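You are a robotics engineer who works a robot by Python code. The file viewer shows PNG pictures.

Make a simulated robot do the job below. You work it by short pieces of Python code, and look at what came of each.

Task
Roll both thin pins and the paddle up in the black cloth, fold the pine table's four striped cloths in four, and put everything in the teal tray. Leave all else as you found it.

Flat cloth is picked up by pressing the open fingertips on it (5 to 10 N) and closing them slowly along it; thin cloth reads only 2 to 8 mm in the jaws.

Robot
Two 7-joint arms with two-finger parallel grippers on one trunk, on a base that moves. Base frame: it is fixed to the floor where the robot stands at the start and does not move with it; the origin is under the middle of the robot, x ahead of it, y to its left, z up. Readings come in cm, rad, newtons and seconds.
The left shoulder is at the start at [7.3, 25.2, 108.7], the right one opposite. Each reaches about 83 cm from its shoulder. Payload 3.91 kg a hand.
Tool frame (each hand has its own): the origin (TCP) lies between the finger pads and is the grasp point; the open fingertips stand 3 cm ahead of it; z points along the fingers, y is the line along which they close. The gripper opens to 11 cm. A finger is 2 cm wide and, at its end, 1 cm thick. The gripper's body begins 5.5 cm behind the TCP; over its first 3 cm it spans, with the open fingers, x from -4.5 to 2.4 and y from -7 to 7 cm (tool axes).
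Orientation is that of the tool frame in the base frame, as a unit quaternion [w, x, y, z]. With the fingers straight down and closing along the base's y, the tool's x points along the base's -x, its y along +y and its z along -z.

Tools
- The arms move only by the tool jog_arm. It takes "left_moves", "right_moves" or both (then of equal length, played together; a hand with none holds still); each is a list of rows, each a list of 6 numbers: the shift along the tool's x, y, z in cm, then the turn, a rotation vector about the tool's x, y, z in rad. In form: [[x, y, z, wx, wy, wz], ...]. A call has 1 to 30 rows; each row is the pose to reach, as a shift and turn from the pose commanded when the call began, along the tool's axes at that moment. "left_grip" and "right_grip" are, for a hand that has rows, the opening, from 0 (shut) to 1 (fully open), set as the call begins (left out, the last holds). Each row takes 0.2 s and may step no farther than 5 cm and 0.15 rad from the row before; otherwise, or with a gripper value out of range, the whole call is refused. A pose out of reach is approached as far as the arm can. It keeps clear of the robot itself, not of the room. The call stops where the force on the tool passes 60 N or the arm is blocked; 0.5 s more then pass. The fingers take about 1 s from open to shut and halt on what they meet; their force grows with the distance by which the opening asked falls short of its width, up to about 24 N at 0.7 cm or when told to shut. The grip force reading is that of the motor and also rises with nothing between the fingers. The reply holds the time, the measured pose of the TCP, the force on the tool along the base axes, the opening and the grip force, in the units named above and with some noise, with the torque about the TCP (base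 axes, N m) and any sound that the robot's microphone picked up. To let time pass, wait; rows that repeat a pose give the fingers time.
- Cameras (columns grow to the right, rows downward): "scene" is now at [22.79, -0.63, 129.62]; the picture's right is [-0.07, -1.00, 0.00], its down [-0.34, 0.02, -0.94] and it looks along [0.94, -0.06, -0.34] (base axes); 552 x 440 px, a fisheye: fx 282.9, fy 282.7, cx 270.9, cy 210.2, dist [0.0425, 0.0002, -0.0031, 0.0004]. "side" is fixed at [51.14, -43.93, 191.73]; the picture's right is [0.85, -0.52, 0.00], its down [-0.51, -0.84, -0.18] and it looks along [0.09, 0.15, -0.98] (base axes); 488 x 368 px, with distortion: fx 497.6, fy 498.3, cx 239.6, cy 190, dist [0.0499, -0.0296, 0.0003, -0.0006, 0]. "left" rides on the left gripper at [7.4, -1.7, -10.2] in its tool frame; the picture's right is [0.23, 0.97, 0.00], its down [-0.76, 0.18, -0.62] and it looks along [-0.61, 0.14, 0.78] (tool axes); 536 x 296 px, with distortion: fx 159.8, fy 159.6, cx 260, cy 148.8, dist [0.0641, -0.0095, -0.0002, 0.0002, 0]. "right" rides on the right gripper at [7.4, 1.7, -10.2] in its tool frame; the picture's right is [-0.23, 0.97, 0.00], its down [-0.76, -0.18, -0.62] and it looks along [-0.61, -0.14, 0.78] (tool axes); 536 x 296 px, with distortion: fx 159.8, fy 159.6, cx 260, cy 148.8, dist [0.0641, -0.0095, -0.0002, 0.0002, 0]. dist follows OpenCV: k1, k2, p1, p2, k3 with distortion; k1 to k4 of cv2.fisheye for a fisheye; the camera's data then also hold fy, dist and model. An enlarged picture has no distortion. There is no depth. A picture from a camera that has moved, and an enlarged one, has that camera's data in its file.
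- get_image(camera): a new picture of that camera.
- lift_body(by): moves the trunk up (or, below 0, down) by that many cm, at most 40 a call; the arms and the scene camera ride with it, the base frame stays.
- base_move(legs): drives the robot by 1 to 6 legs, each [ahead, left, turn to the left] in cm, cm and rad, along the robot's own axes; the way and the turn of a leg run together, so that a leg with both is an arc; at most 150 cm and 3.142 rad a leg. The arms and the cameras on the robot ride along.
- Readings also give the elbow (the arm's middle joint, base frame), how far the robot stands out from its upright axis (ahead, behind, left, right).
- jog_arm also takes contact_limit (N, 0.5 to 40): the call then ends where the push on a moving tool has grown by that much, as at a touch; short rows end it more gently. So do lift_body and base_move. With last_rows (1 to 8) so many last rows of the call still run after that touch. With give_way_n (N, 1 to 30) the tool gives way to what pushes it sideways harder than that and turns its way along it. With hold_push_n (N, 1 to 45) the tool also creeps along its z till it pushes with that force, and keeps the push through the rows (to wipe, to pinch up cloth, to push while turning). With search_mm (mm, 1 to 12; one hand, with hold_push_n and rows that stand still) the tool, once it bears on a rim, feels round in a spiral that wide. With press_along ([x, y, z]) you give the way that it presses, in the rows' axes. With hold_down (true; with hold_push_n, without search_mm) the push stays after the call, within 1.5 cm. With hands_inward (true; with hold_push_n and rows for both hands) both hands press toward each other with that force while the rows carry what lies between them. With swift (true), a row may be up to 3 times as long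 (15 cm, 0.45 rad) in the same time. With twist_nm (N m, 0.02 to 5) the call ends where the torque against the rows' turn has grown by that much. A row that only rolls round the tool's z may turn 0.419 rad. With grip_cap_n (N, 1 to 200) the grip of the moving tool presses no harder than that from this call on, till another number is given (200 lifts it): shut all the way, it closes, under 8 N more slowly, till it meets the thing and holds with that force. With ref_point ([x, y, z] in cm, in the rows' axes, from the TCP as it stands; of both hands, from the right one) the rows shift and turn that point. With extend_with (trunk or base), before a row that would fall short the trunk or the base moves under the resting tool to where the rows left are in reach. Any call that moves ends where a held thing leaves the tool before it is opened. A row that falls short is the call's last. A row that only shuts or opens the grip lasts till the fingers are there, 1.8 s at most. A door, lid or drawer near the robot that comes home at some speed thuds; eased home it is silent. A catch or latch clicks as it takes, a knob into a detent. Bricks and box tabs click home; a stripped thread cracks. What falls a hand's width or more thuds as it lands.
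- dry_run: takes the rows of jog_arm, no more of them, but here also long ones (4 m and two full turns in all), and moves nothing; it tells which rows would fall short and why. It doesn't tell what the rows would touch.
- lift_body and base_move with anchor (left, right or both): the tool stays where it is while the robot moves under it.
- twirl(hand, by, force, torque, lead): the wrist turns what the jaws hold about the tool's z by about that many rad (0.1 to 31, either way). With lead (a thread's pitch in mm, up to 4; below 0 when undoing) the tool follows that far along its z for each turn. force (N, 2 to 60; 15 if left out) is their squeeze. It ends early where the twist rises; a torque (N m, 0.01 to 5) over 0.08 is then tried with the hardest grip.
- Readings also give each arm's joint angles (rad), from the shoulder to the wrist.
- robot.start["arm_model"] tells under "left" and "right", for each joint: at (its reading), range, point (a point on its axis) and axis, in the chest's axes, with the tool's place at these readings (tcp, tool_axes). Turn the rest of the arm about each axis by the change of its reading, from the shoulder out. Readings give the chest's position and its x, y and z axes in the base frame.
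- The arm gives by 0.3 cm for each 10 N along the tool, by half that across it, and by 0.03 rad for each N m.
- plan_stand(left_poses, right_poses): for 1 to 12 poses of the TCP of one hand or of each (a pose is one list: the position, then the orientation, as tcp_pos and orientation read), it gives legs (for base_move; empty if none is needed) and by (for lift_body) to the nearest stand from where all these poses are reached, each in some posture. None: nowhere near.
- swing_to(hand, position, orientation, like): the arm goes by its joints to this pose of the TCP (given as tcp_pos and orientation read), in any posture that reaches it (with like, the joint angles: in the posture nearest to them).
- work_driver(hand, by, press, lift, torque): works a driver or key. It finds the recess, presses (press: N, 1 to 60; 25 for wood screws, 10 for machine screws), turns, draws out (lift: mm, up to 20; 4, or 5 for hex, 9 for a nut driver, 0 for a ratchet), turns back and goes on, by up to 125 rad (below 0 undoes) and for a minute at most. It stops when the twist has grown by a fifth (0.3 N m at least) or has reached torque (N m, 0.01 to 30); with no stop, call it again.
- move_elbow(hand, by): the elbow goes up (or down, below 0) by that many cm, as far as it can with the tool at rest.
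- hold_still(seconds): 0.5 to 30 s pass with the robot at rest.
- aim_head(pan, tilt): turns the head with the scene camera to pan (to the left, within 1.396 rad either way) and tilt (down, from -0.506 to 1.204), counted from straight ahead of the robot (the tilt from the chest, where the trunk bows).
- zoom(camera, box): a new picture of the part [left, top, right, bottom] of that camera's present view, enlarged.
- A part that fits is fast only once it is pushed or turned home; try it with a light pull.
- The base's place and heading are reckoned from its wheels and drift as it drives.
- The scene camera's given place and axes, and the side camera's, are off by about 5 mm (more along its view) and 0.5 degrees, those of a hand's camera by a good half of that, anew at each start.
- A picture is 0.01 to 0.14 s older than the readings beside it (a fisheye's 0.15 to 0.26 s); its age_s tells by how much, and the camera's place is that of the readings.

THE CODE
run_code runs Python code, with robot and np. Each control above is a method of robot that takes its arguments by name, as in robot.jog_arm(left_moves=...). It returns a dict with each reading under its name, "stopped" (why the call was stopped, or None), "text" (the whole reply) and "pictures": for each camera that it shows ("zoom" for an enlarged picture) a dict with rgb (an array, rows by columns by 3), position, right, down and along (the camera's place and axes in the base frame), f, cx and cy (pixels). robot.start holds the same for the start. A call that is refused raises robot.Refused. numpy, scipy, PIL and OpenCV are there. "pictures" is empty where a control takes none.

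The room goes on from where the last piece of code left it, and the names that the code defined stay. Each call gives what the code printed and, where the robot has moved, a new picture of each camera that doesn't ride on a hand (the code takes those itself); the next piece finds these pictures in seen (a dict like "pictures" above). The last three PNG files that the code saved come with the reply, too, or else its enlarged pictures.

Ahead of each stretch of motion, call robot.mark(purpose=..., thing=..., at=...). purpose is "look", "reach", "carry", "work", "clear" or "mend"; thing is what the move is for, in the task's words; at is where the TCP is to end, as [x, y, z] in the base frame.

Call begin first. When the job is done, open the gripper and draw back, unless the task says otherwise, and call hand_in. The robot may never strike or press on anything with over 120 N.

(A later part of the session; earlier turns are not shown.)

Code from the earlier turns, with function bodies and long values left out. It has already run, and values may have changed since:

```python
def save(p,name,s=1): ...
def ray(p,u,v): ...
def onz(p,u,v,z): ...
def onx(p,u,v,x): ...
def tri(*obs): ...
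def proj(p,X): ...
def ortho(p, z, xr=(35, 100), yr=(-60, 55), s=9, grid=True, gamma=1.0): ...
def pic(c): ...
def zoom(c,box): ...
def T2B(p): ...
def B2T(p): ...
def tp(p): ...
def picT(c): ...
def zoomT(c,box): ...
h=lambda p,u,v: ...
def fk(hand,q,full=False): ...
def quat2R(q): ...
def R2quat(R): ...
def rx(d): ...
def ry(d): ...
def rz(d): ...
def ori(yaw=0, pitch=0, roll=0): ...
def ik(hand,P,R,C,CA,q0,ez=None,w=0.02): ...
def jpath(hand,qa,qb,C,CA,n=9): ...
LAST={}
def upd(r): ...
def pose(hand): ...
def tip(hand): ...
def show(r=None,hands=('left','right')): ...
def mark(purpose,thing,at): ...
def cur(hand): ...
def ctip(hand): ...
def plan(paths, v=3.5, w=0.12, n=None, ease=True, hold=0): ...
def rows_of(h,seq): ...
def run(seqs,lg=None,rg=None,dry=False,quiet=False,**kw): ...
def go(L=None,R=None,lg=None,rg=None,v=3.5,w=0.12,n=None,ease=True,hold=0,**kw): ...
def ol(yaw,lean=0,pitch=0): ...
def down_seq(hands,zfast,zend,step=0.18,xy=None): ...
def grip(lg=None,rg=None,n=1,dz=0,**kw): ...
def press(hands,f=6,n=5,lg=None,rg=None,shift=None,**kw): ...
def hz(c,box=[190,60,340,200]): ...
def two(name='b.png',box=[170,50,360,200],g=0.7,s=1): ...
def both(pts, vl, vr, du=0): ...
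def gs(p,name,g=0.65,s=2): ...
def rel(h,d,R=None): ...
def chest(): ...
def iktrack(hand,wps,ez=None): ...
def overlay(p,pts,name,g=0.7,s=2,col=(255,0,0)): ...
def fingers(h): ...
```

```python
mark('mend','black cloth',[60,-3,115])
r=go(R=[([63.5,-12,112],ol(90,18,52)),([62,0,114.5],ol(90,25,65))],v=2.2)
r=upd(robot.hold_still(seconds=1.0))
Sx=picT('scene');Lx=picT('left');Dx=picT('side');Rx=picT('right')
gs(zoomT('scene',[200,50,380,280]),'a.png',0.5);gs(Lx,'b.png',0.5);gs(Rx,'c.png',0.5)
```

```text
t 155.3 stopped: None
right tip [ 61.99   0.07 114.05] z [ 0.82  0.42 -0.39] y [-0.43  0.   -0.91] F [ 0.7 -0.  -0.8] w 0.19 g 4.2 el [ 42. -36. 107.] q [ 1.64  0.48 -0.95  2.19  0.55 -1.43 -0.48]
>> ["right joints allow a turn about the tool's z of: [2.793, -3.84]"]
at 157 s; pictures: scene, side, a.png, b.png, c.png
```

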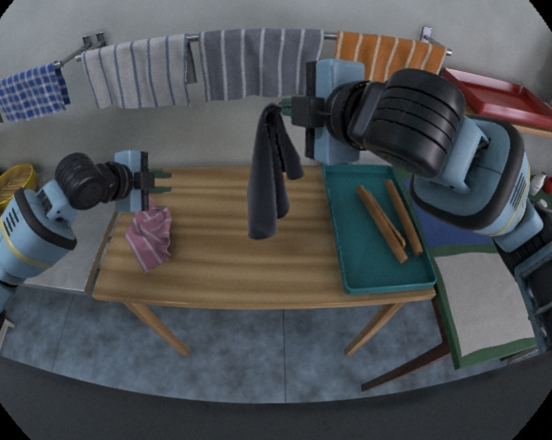

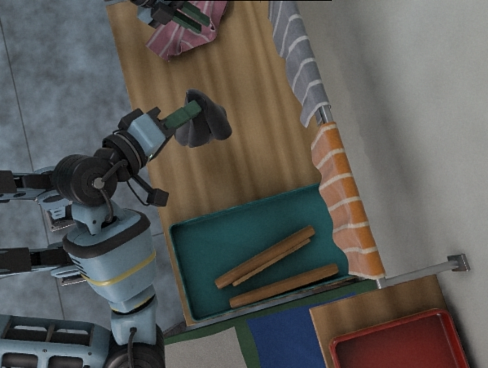

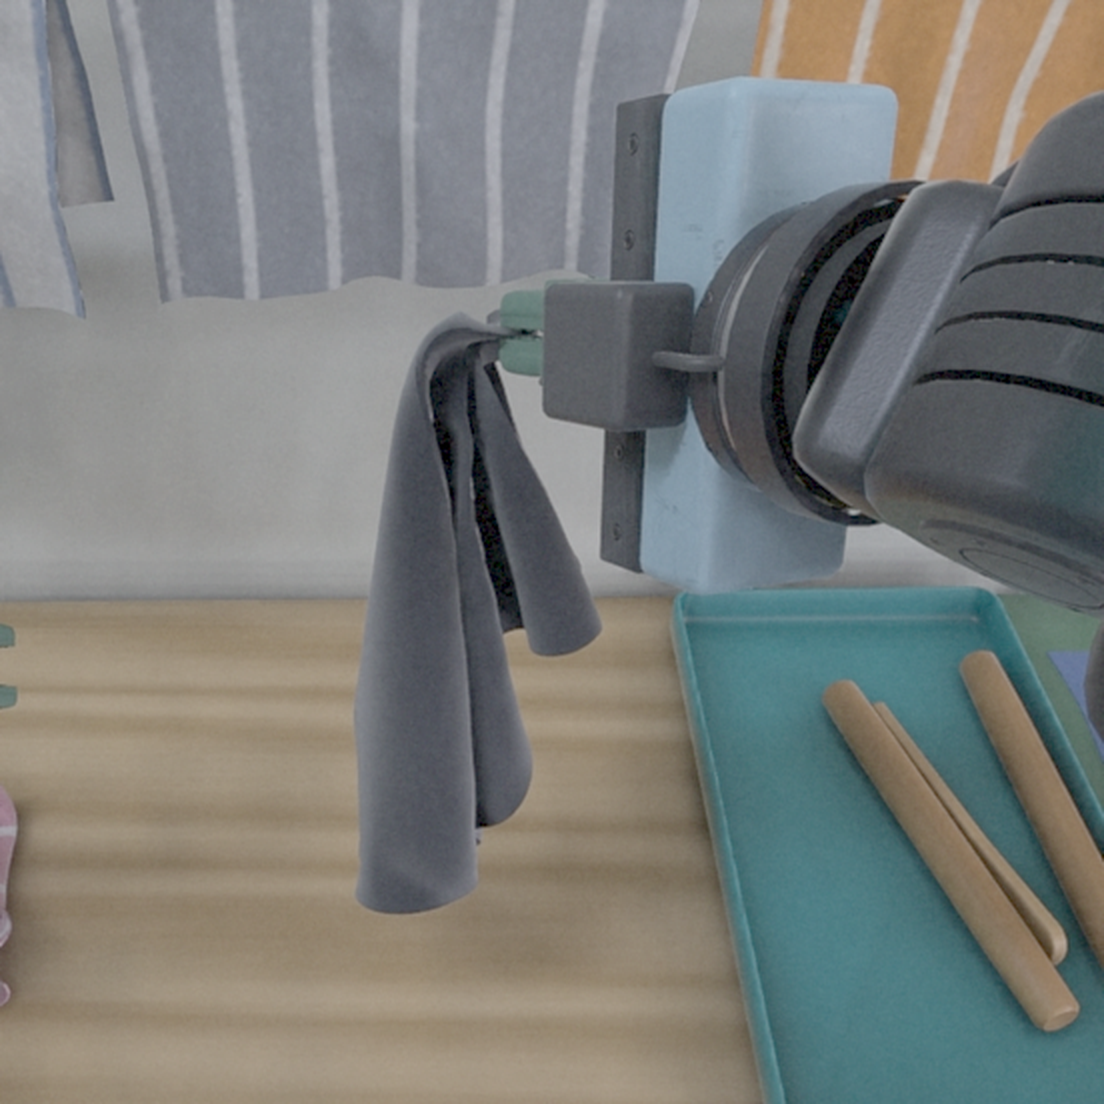

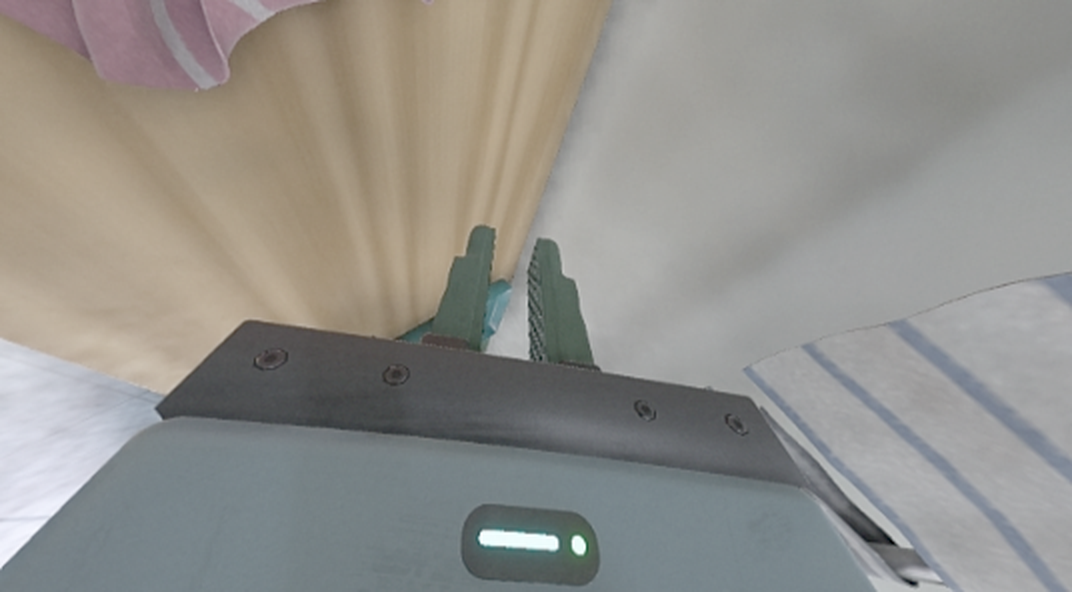

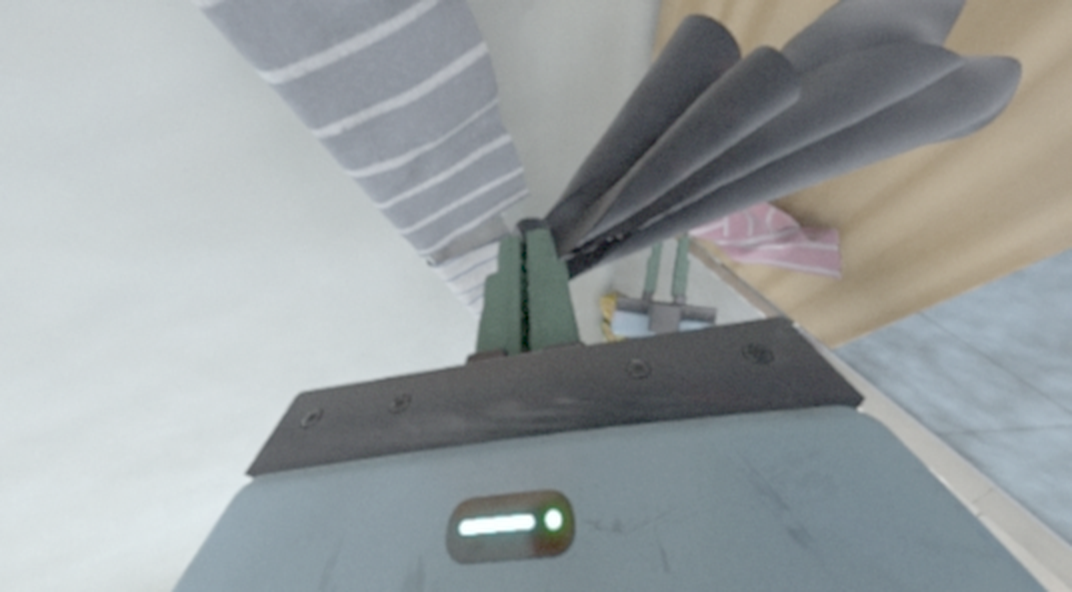

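```python
Zs=zoomT('scene',[235,150,325,250]);gs(Zs,'a.png',0.45)
Zr=zoomT('right',[330,0,530,120]);gs(Zr,'b.png',0.5)
Zd=zoomT('side',[165,80,245,160]);gs(Zd,'c.png',0.45)
```

```text
at 158 s; pictures: a.png, b.png, c.png
```

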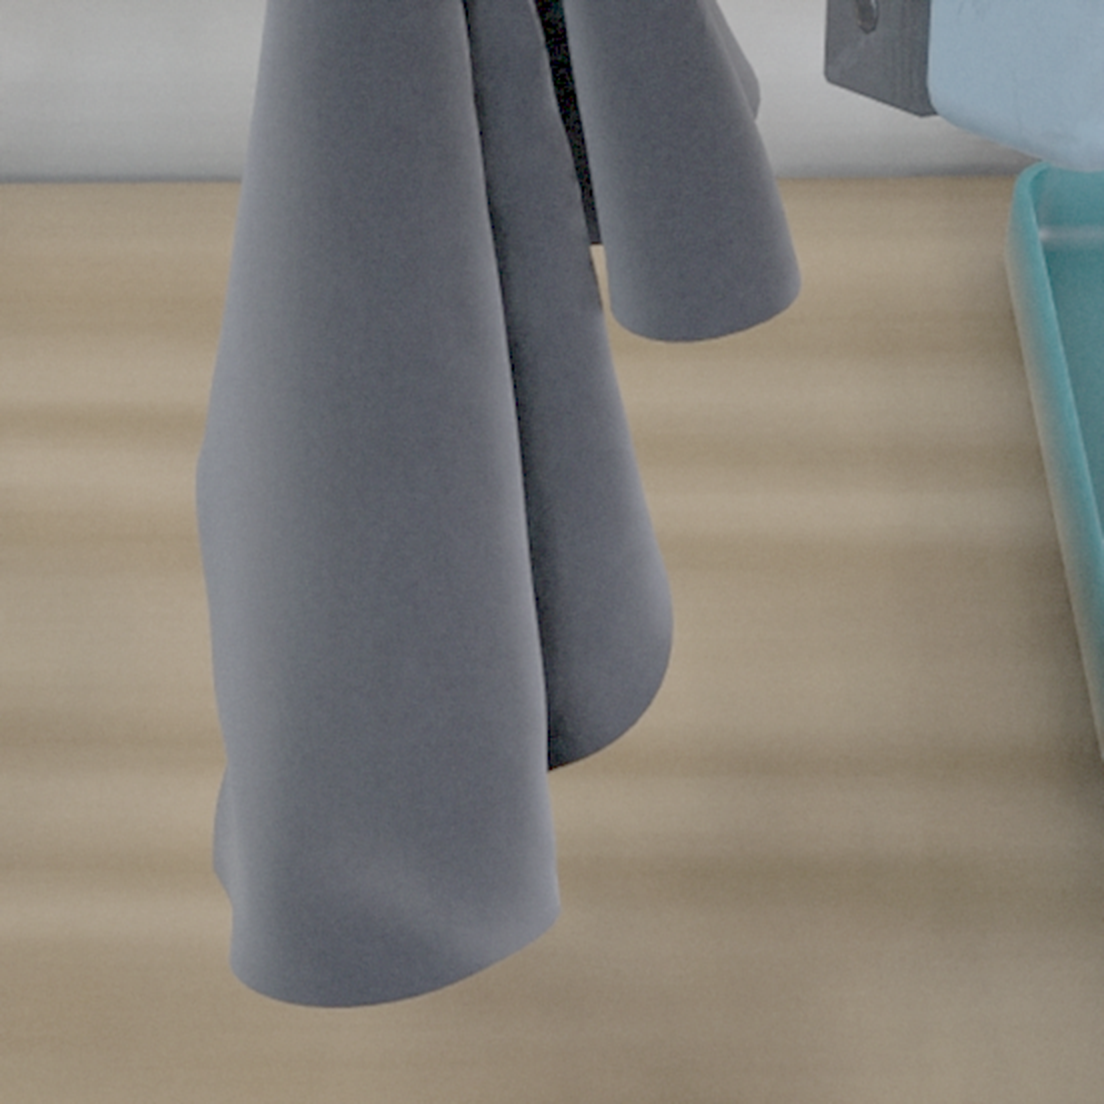

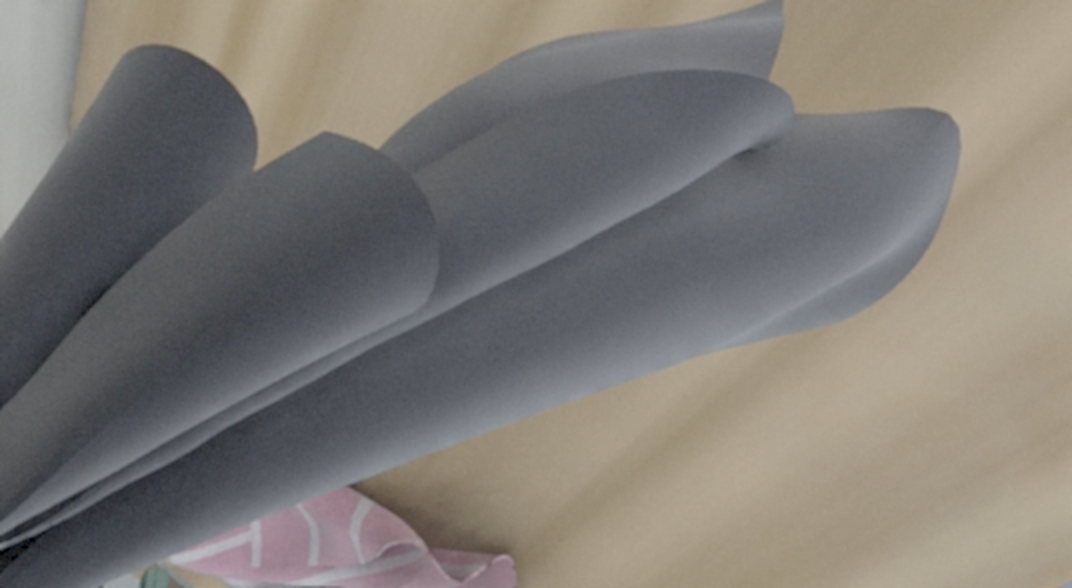

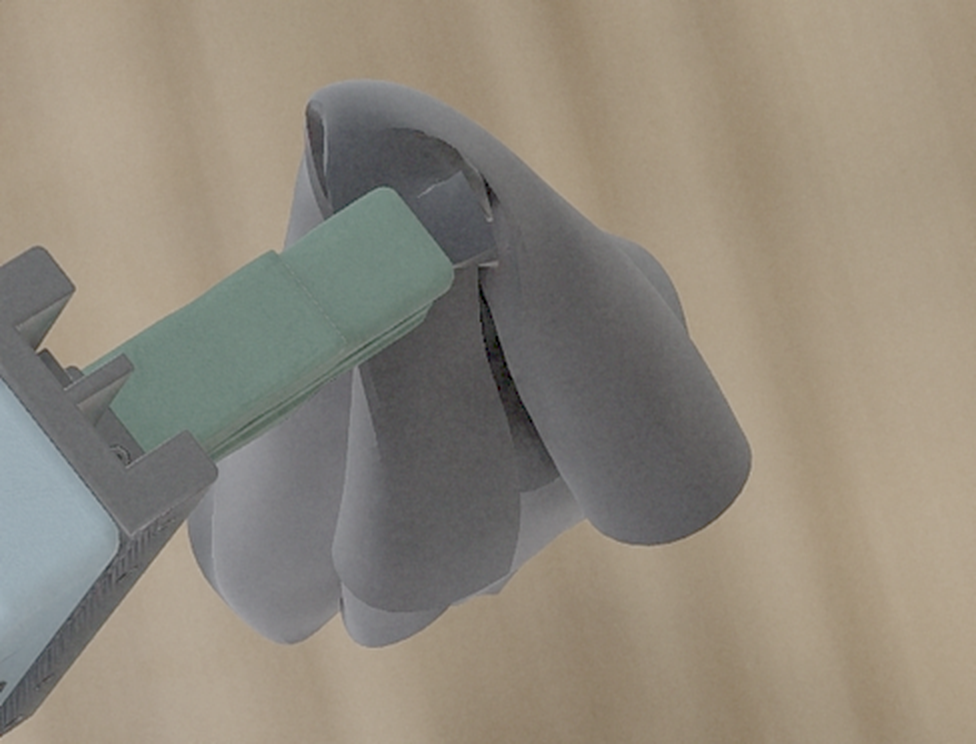

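```python
print('near tube bottom',tri(h(Zs,450,985),h(Zr,950,118)))
print('2nd tube',tri(h(Zs,660,690),h(Zr,785,95)))
print('near wing',tri(h(Zs,790,305),h(Zr,400,165)),tri(h(Zs,720,338),h(Zd,350,590)))
print('far wing',tri(h(Zr,200,55),h(Zd,690,535)))
print('corner?',tri(h(Zr,782,0),h(Zd,497,593)))
Zr2=zoomT('right',[400,0,520,60]);gs(Zr2,'a.png',0.5)
```

```text
near tube bottom (array([57.74,  2.87, 86.63]), [0.07, 0.07])
2nd tube (array([58.62, -0.61, 94.04]), [0.15, 0.15])
near wing (array([ 60.47,  -2.27, 101.3 ]), [0.35, 0.35]) (array([ 59.17,  -1.4 , 101.3 ]), [0.15, 0.15])
far wing (array([ 65.96,  -1.9 , 100.48]), [0.19, 0.19])
corner? (array([62.05,  1.99, 86.26]), [0.07, 0.07])
at 158 s; pictures: a.png
```

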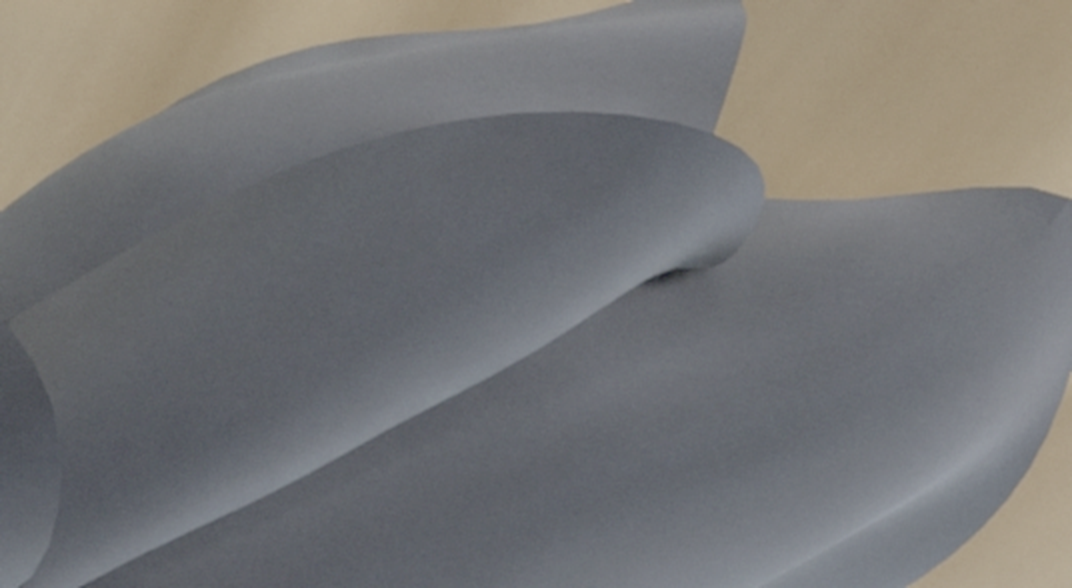

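```python
mark('mend','black cloth',[61,14,90])
r=go(L=[([64,18,90],ol(-90,42,18)),([61,11.5,87.5],ol(-90,58,0))],lg=5,v=2.5)
Lx=picT('left');gs(Lx,'a.png',0.5);Zl=zoomT('left',[180,70,340,190]);gs(Zl,'b.png',0.45)
```

```text
t 161.1 stopped: None
left tip [61.19 11.57 87.14] z [ 0.   -0.85 -0.53] y [ 1.    0.01 -0.01] F [ 0.  -1.1  0.6] w 4.98 g 0.0 el [34. 44. 95.] q [ 1.16  0.55 -0.72  1.46  1.73 -1.23 -1.11]
>> ["left joints allow a turn about the tool's z of: [1.745, -4.189]"]
at 161 s; pictures: scene, side, a.png, b.png
```

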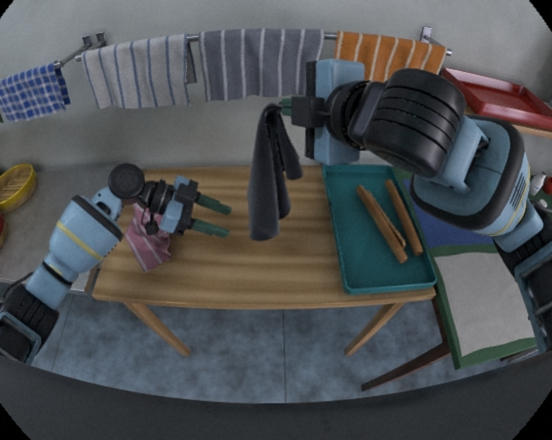

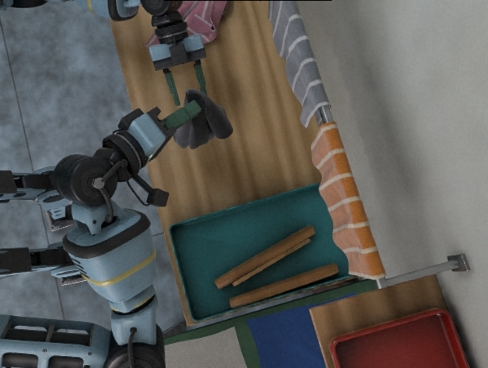

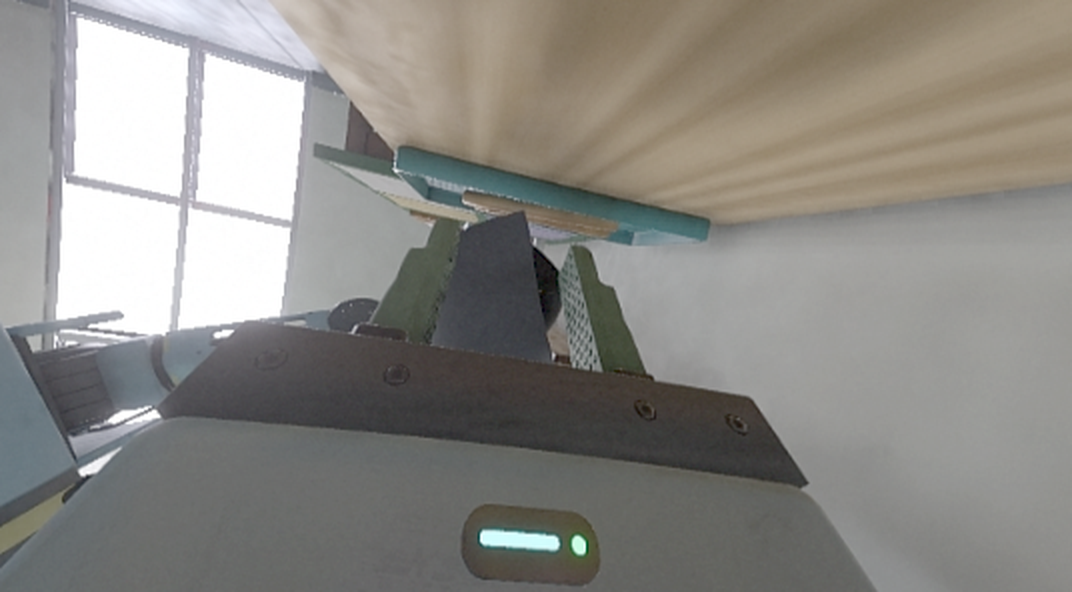

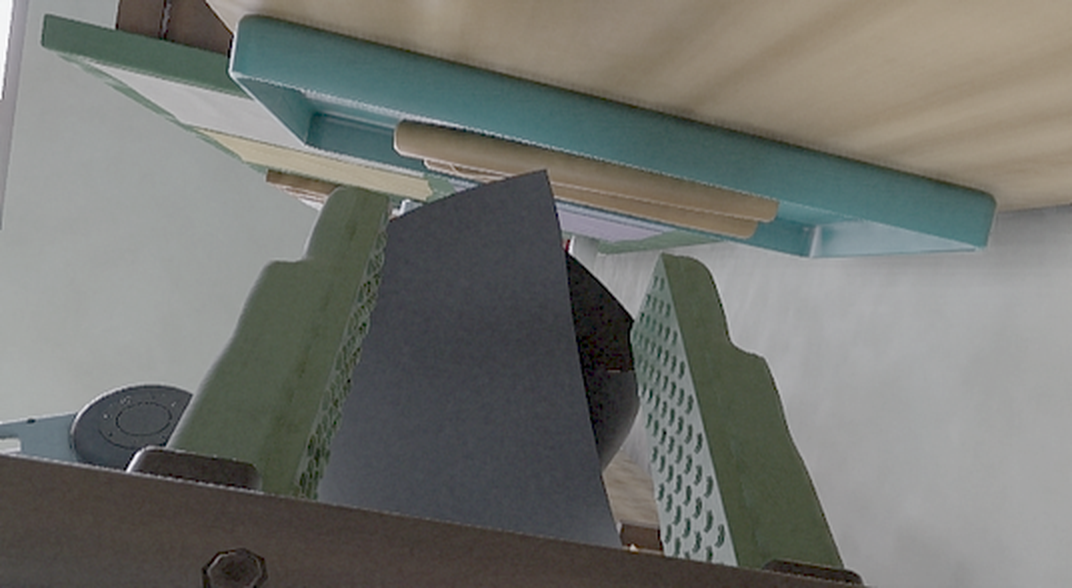

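```python
def ony(p,u,v,y):
    o,d=ray(p,u,v); return o+d*(y-o[1])/d[1]
for y in(2,4,6): print(y,ony(*h(Zl,547,172),y),ony(*h(Zl,567,252),y),ony(*h(Zl,633,320),y),ony(*h(Zl,390,220),y))
Zs=zoomT('scene',[235,170,305,250])
o,d=ray(*h(Zl,547,172))
overlay(Zs,[o+d*t for t in np.arange(17,28,0.5)],'a.png',0.45)
Zr=zoomT('right',[330,0,530,120]);overlay(Zr,[o+d*t for t in np.arange(17,28,0.5)],'b.png',0.5)
Zd=zoomT('side',[165,80,245,160]);overlay(Zd,[o+d*t for t in np.arange(17,28,0.5)],'c.png',0.5)
print(o,d)
```

```text
2 [62.06  2.   83.98] [63.18  2.   86.22] [65.71  2.   87.87] [57.68  2.   86.42]
4 [61.84  4.   84.3 ] [62.86  4.   86.36] [65.2   4.   87.88] [57.81  4.   86.55]
6 [61.62  6.   84.63] [62.55  6.   86.51] [64.68  6.   87.89] [57.94  6.   86.68]
[59.32 26.64 87.98] [ 0.11 -0.98 -0.16]
at 161 s; pictures: a.png, b.png, c.png
```

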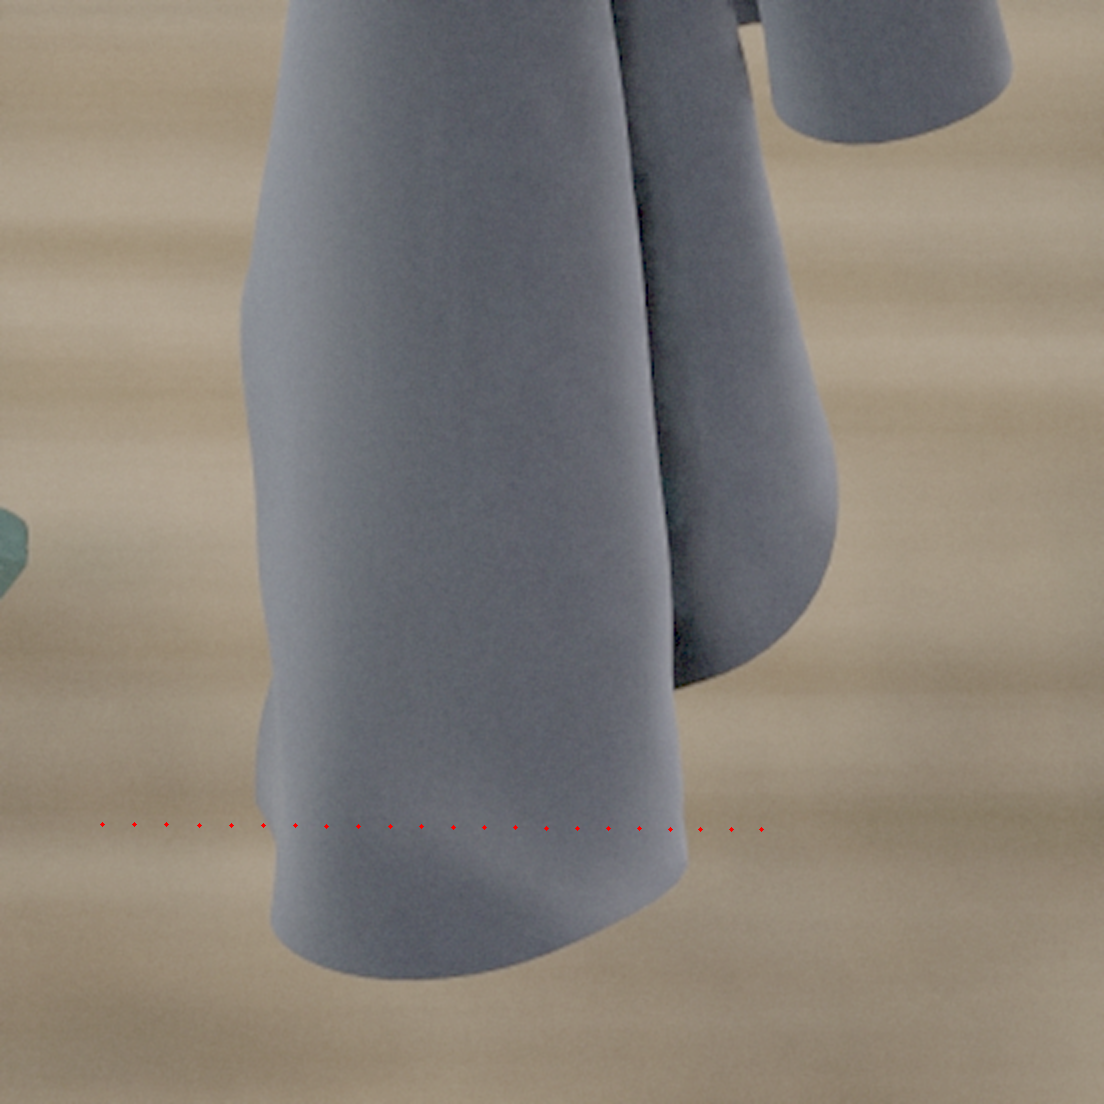

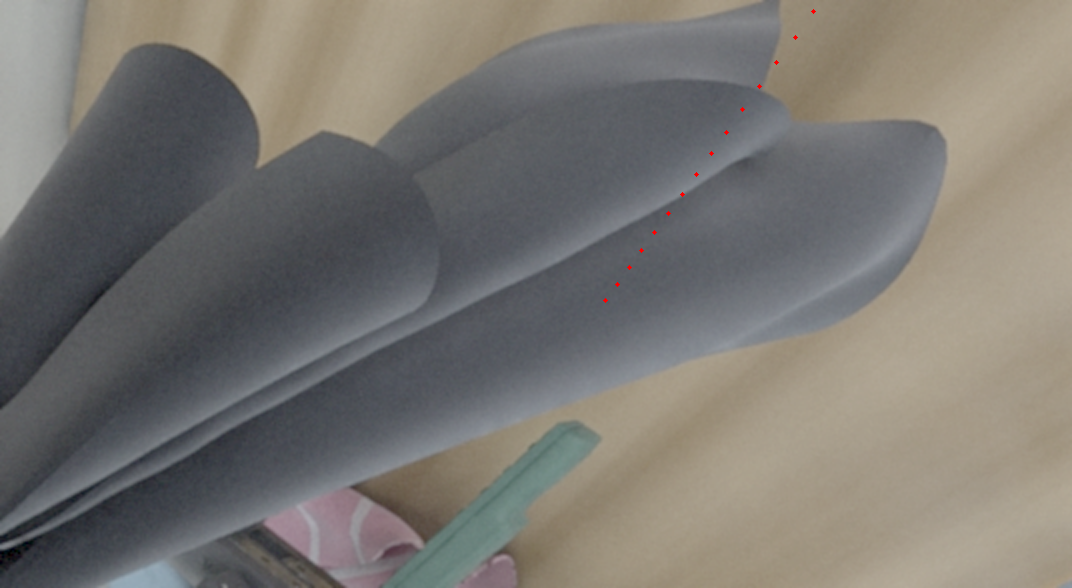

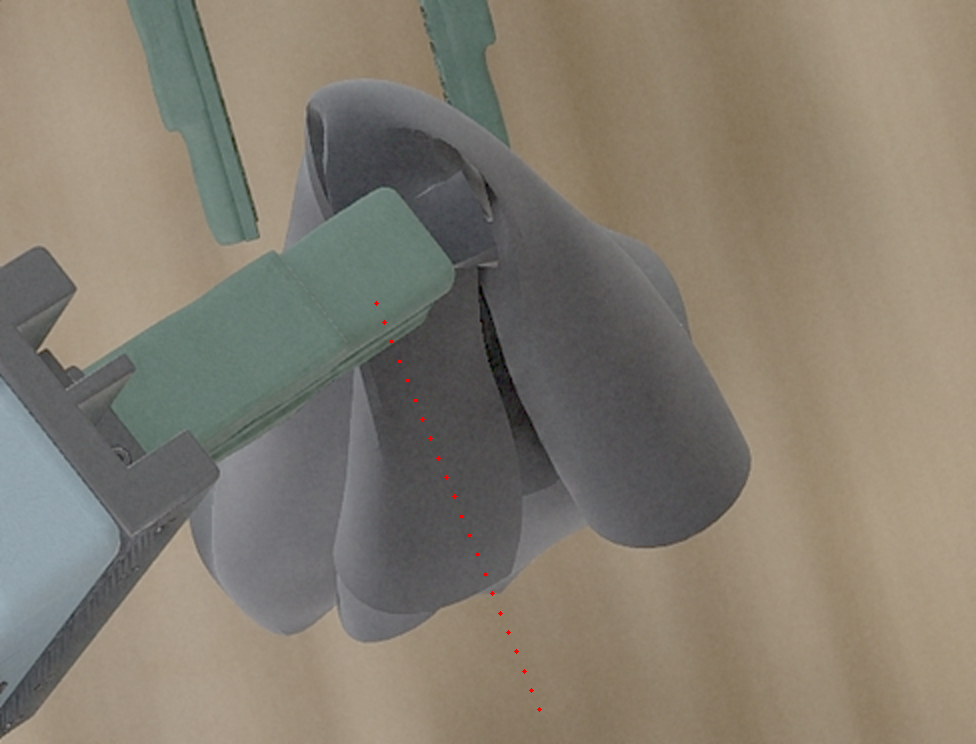

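```python
mark('mend','black cloth',[61,8,87])
r=go(L=[([61,8.5,86],ol(-90,62,0)),([60.8,5.2,85.3],ol(-90,62,0))],lg=7,v=1.5)
gs(zoomT('left',[170,60,350,190]),'a.png',0.45)
gs(zoomT('scene',[205,160,305,260]),'b.png',0.45)
```

```text
t 162.8 stopped: None
left tip [61.01  5.28 84.89] z [-0.   -0.88 -0.47] y [ 1.    0.   -0.01] F [ 0.2 -1.4  0.4] w 6.98 g 0.0 el [34. 40. 94.] q [ 1.14  0.43 -0.77  1.39  1.7  -1.13 -1.14]
>> ["left joints allow a turn about the tool's z of: [1.745, -4.189]"]
at 163 s; pictures: scene, side, a.png, b.png
```

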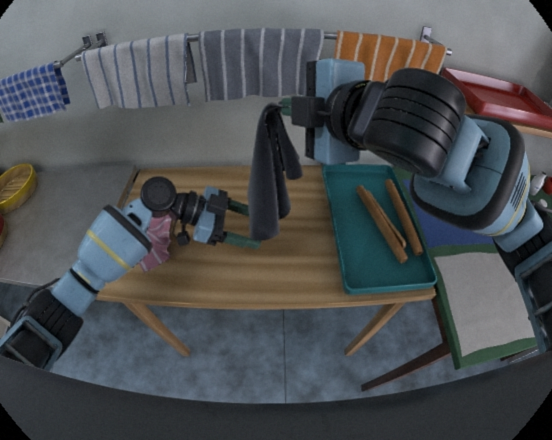

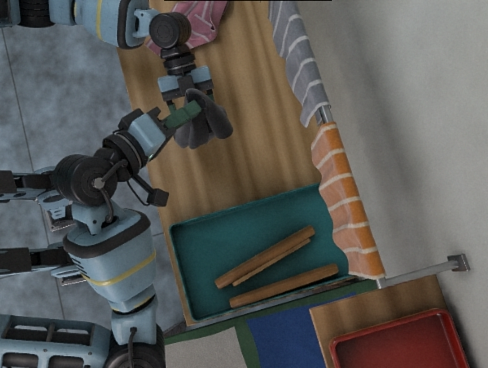

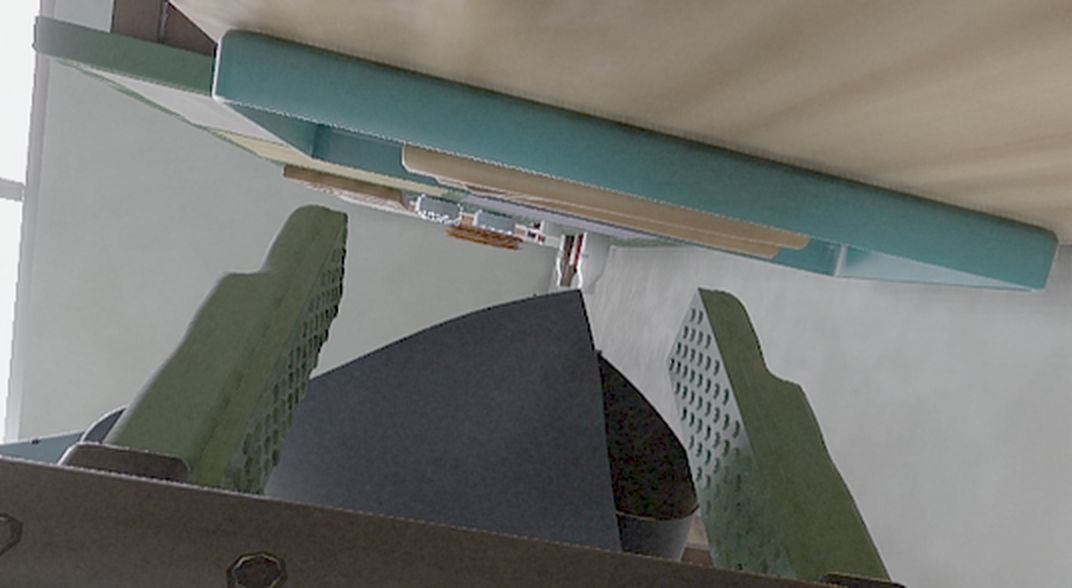

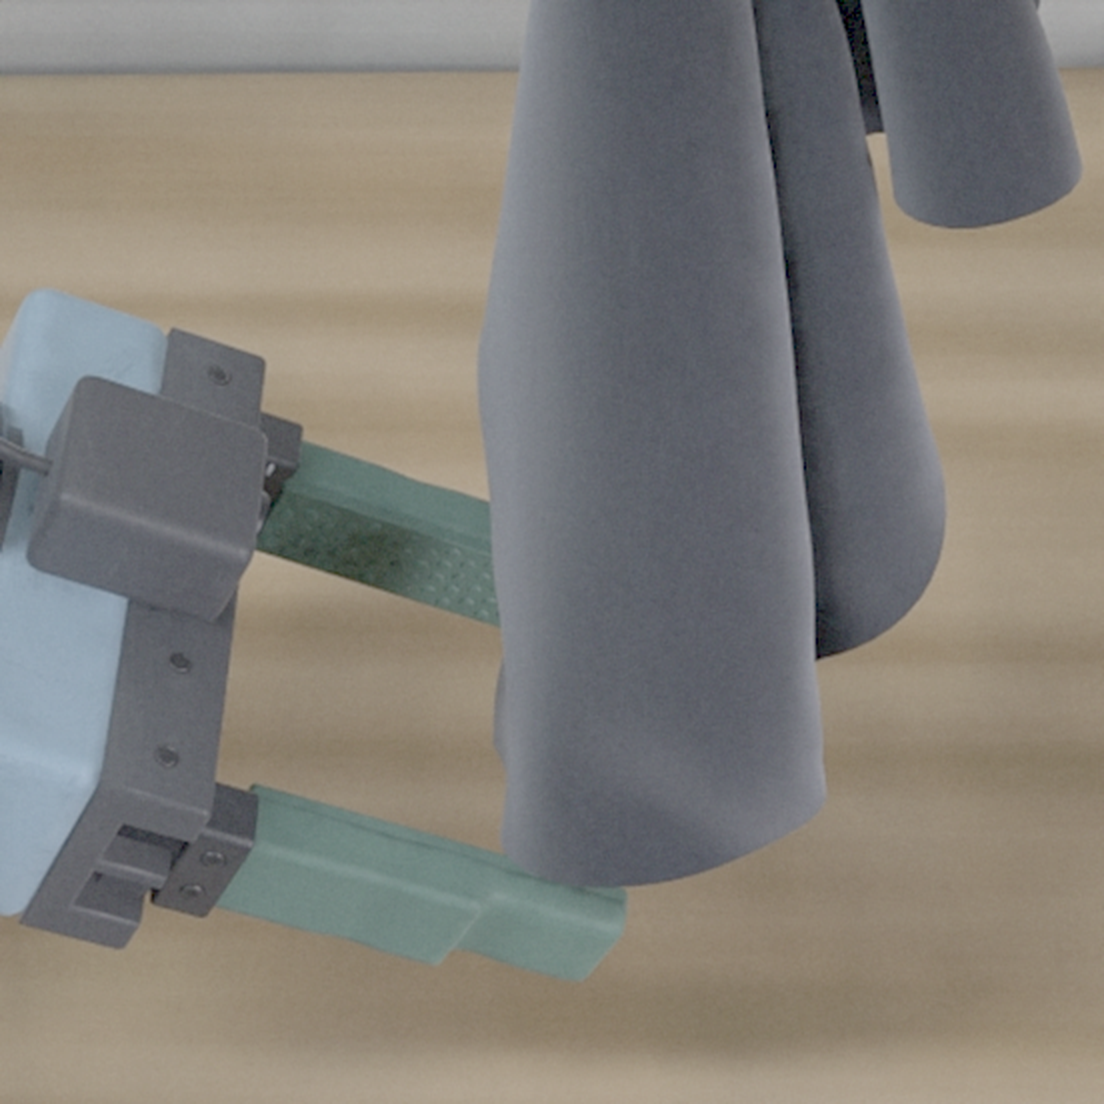

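```python
r=grip(lg=0,dz=0.3,n=1,grip_cap_n=200)
gs(zoomT('left',[170,60,350,190]),'a.png',0.45)
gs(zoomT('scene',[205,160,305,260]),'b.png',0.45)
```

```text
t 164.0 stopped: None
left tip [60.98  5.28 85.22] z [-0.   -0.88 -0.47] y [ 1.    0.   -0.01] F [-0.1 -1.4  0.4] w 0.16 g 24.5 el [34. 40. 94.] q [ 1.14  0.43 -0.76  1.4   1.7  -1.14 -1.13]
>> ["left joints allow a turn about the tool's z of: [1.745, -4.189]"]
at 164 s; pictures: scene, side, a.png, b.png
```

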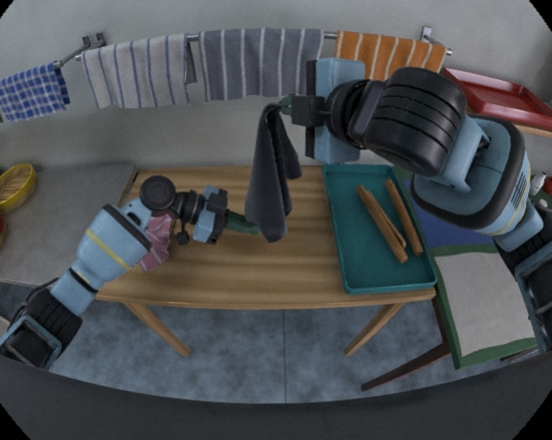

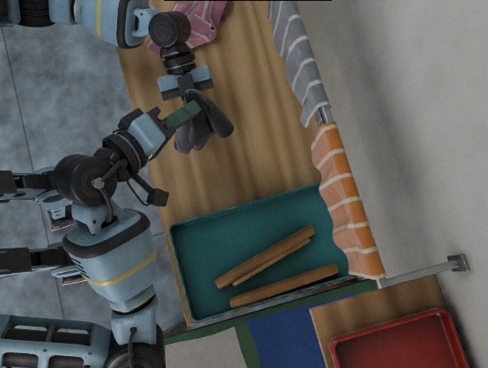

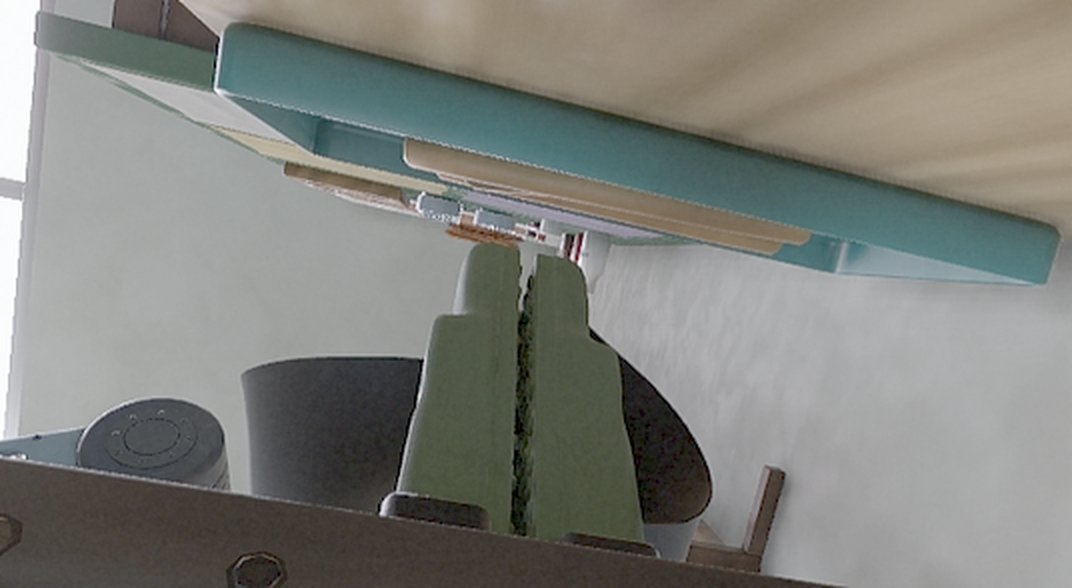

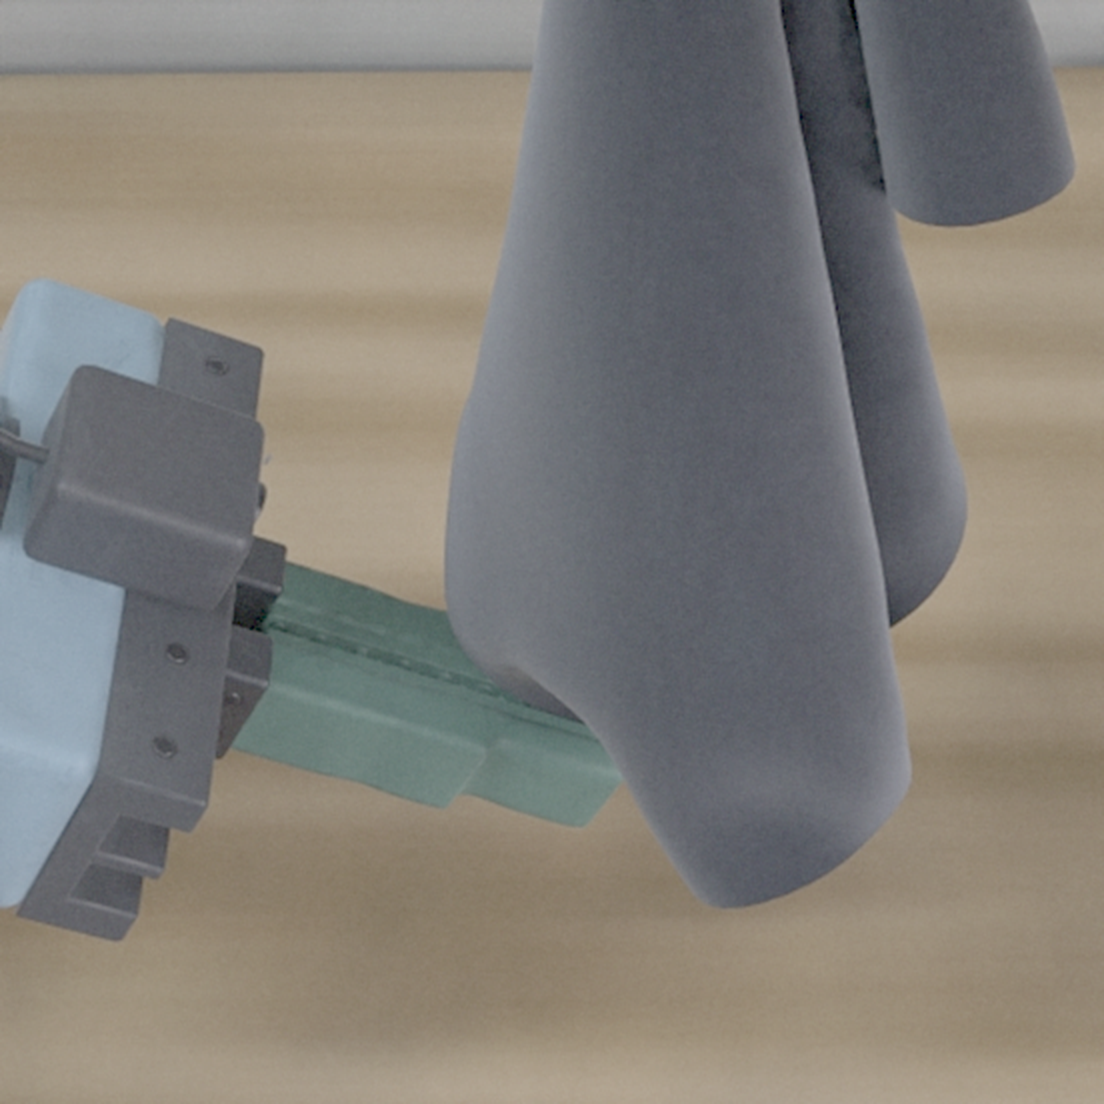

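```python
mark('mend','black cloth',[60,17,107])
r=go(L=[([61,13,92],ol(-90,55,15)),([61,15,106],ol(-90,42,50))],R=[([62,-3,112],ol(90,28,63)),([62,-10,106],ol(90,35,58))],v=2.5)
gs(zoomT('scene',[170,80,380,290]),'a.png',0.45)
gs(zoomT('side',[130,40,290,220]),'b.png',0.45)
a=np.vstack([picT('left')['rgb'][:190],picT('right')['rgb'][:190]]);save((255*(a/255.)**0.5).astype(np.uint8),'c.png',2)
```

```text
t 167.3 stopped: None
left tip [ 61.31  15.1  105.61] z [ 0.56 -0.67 -0.48] y [ 0.65 -0.    0.76] F [ 0.2 -1.5  0.7] w 0.16 g 24.3 el [ 32.  51. 101.] q [ 1.27  0.81 -0.64  2.12  1.17 -1.04 -0.92]
right tip [ 62.01 -10.   105.63] z [ 0.69  0.57 -0.44] y [-0.53 -0.   -0.85] F [ 0.9  0.2 -0.6] w 0.19 g 4.2 el [ 31. -47. 104.] q [ 1.35  0.9  -0.82  2.2   0.89 -0.94 -0.74]
>> ["left joints allow a turn about the tool's z of: [2.269, -4.538]", "right joints allow a turn about the tool's z of: [4.712, -3.84]"]
at 169 s; pictures: scene, side, a.png, b.png, c.png
```

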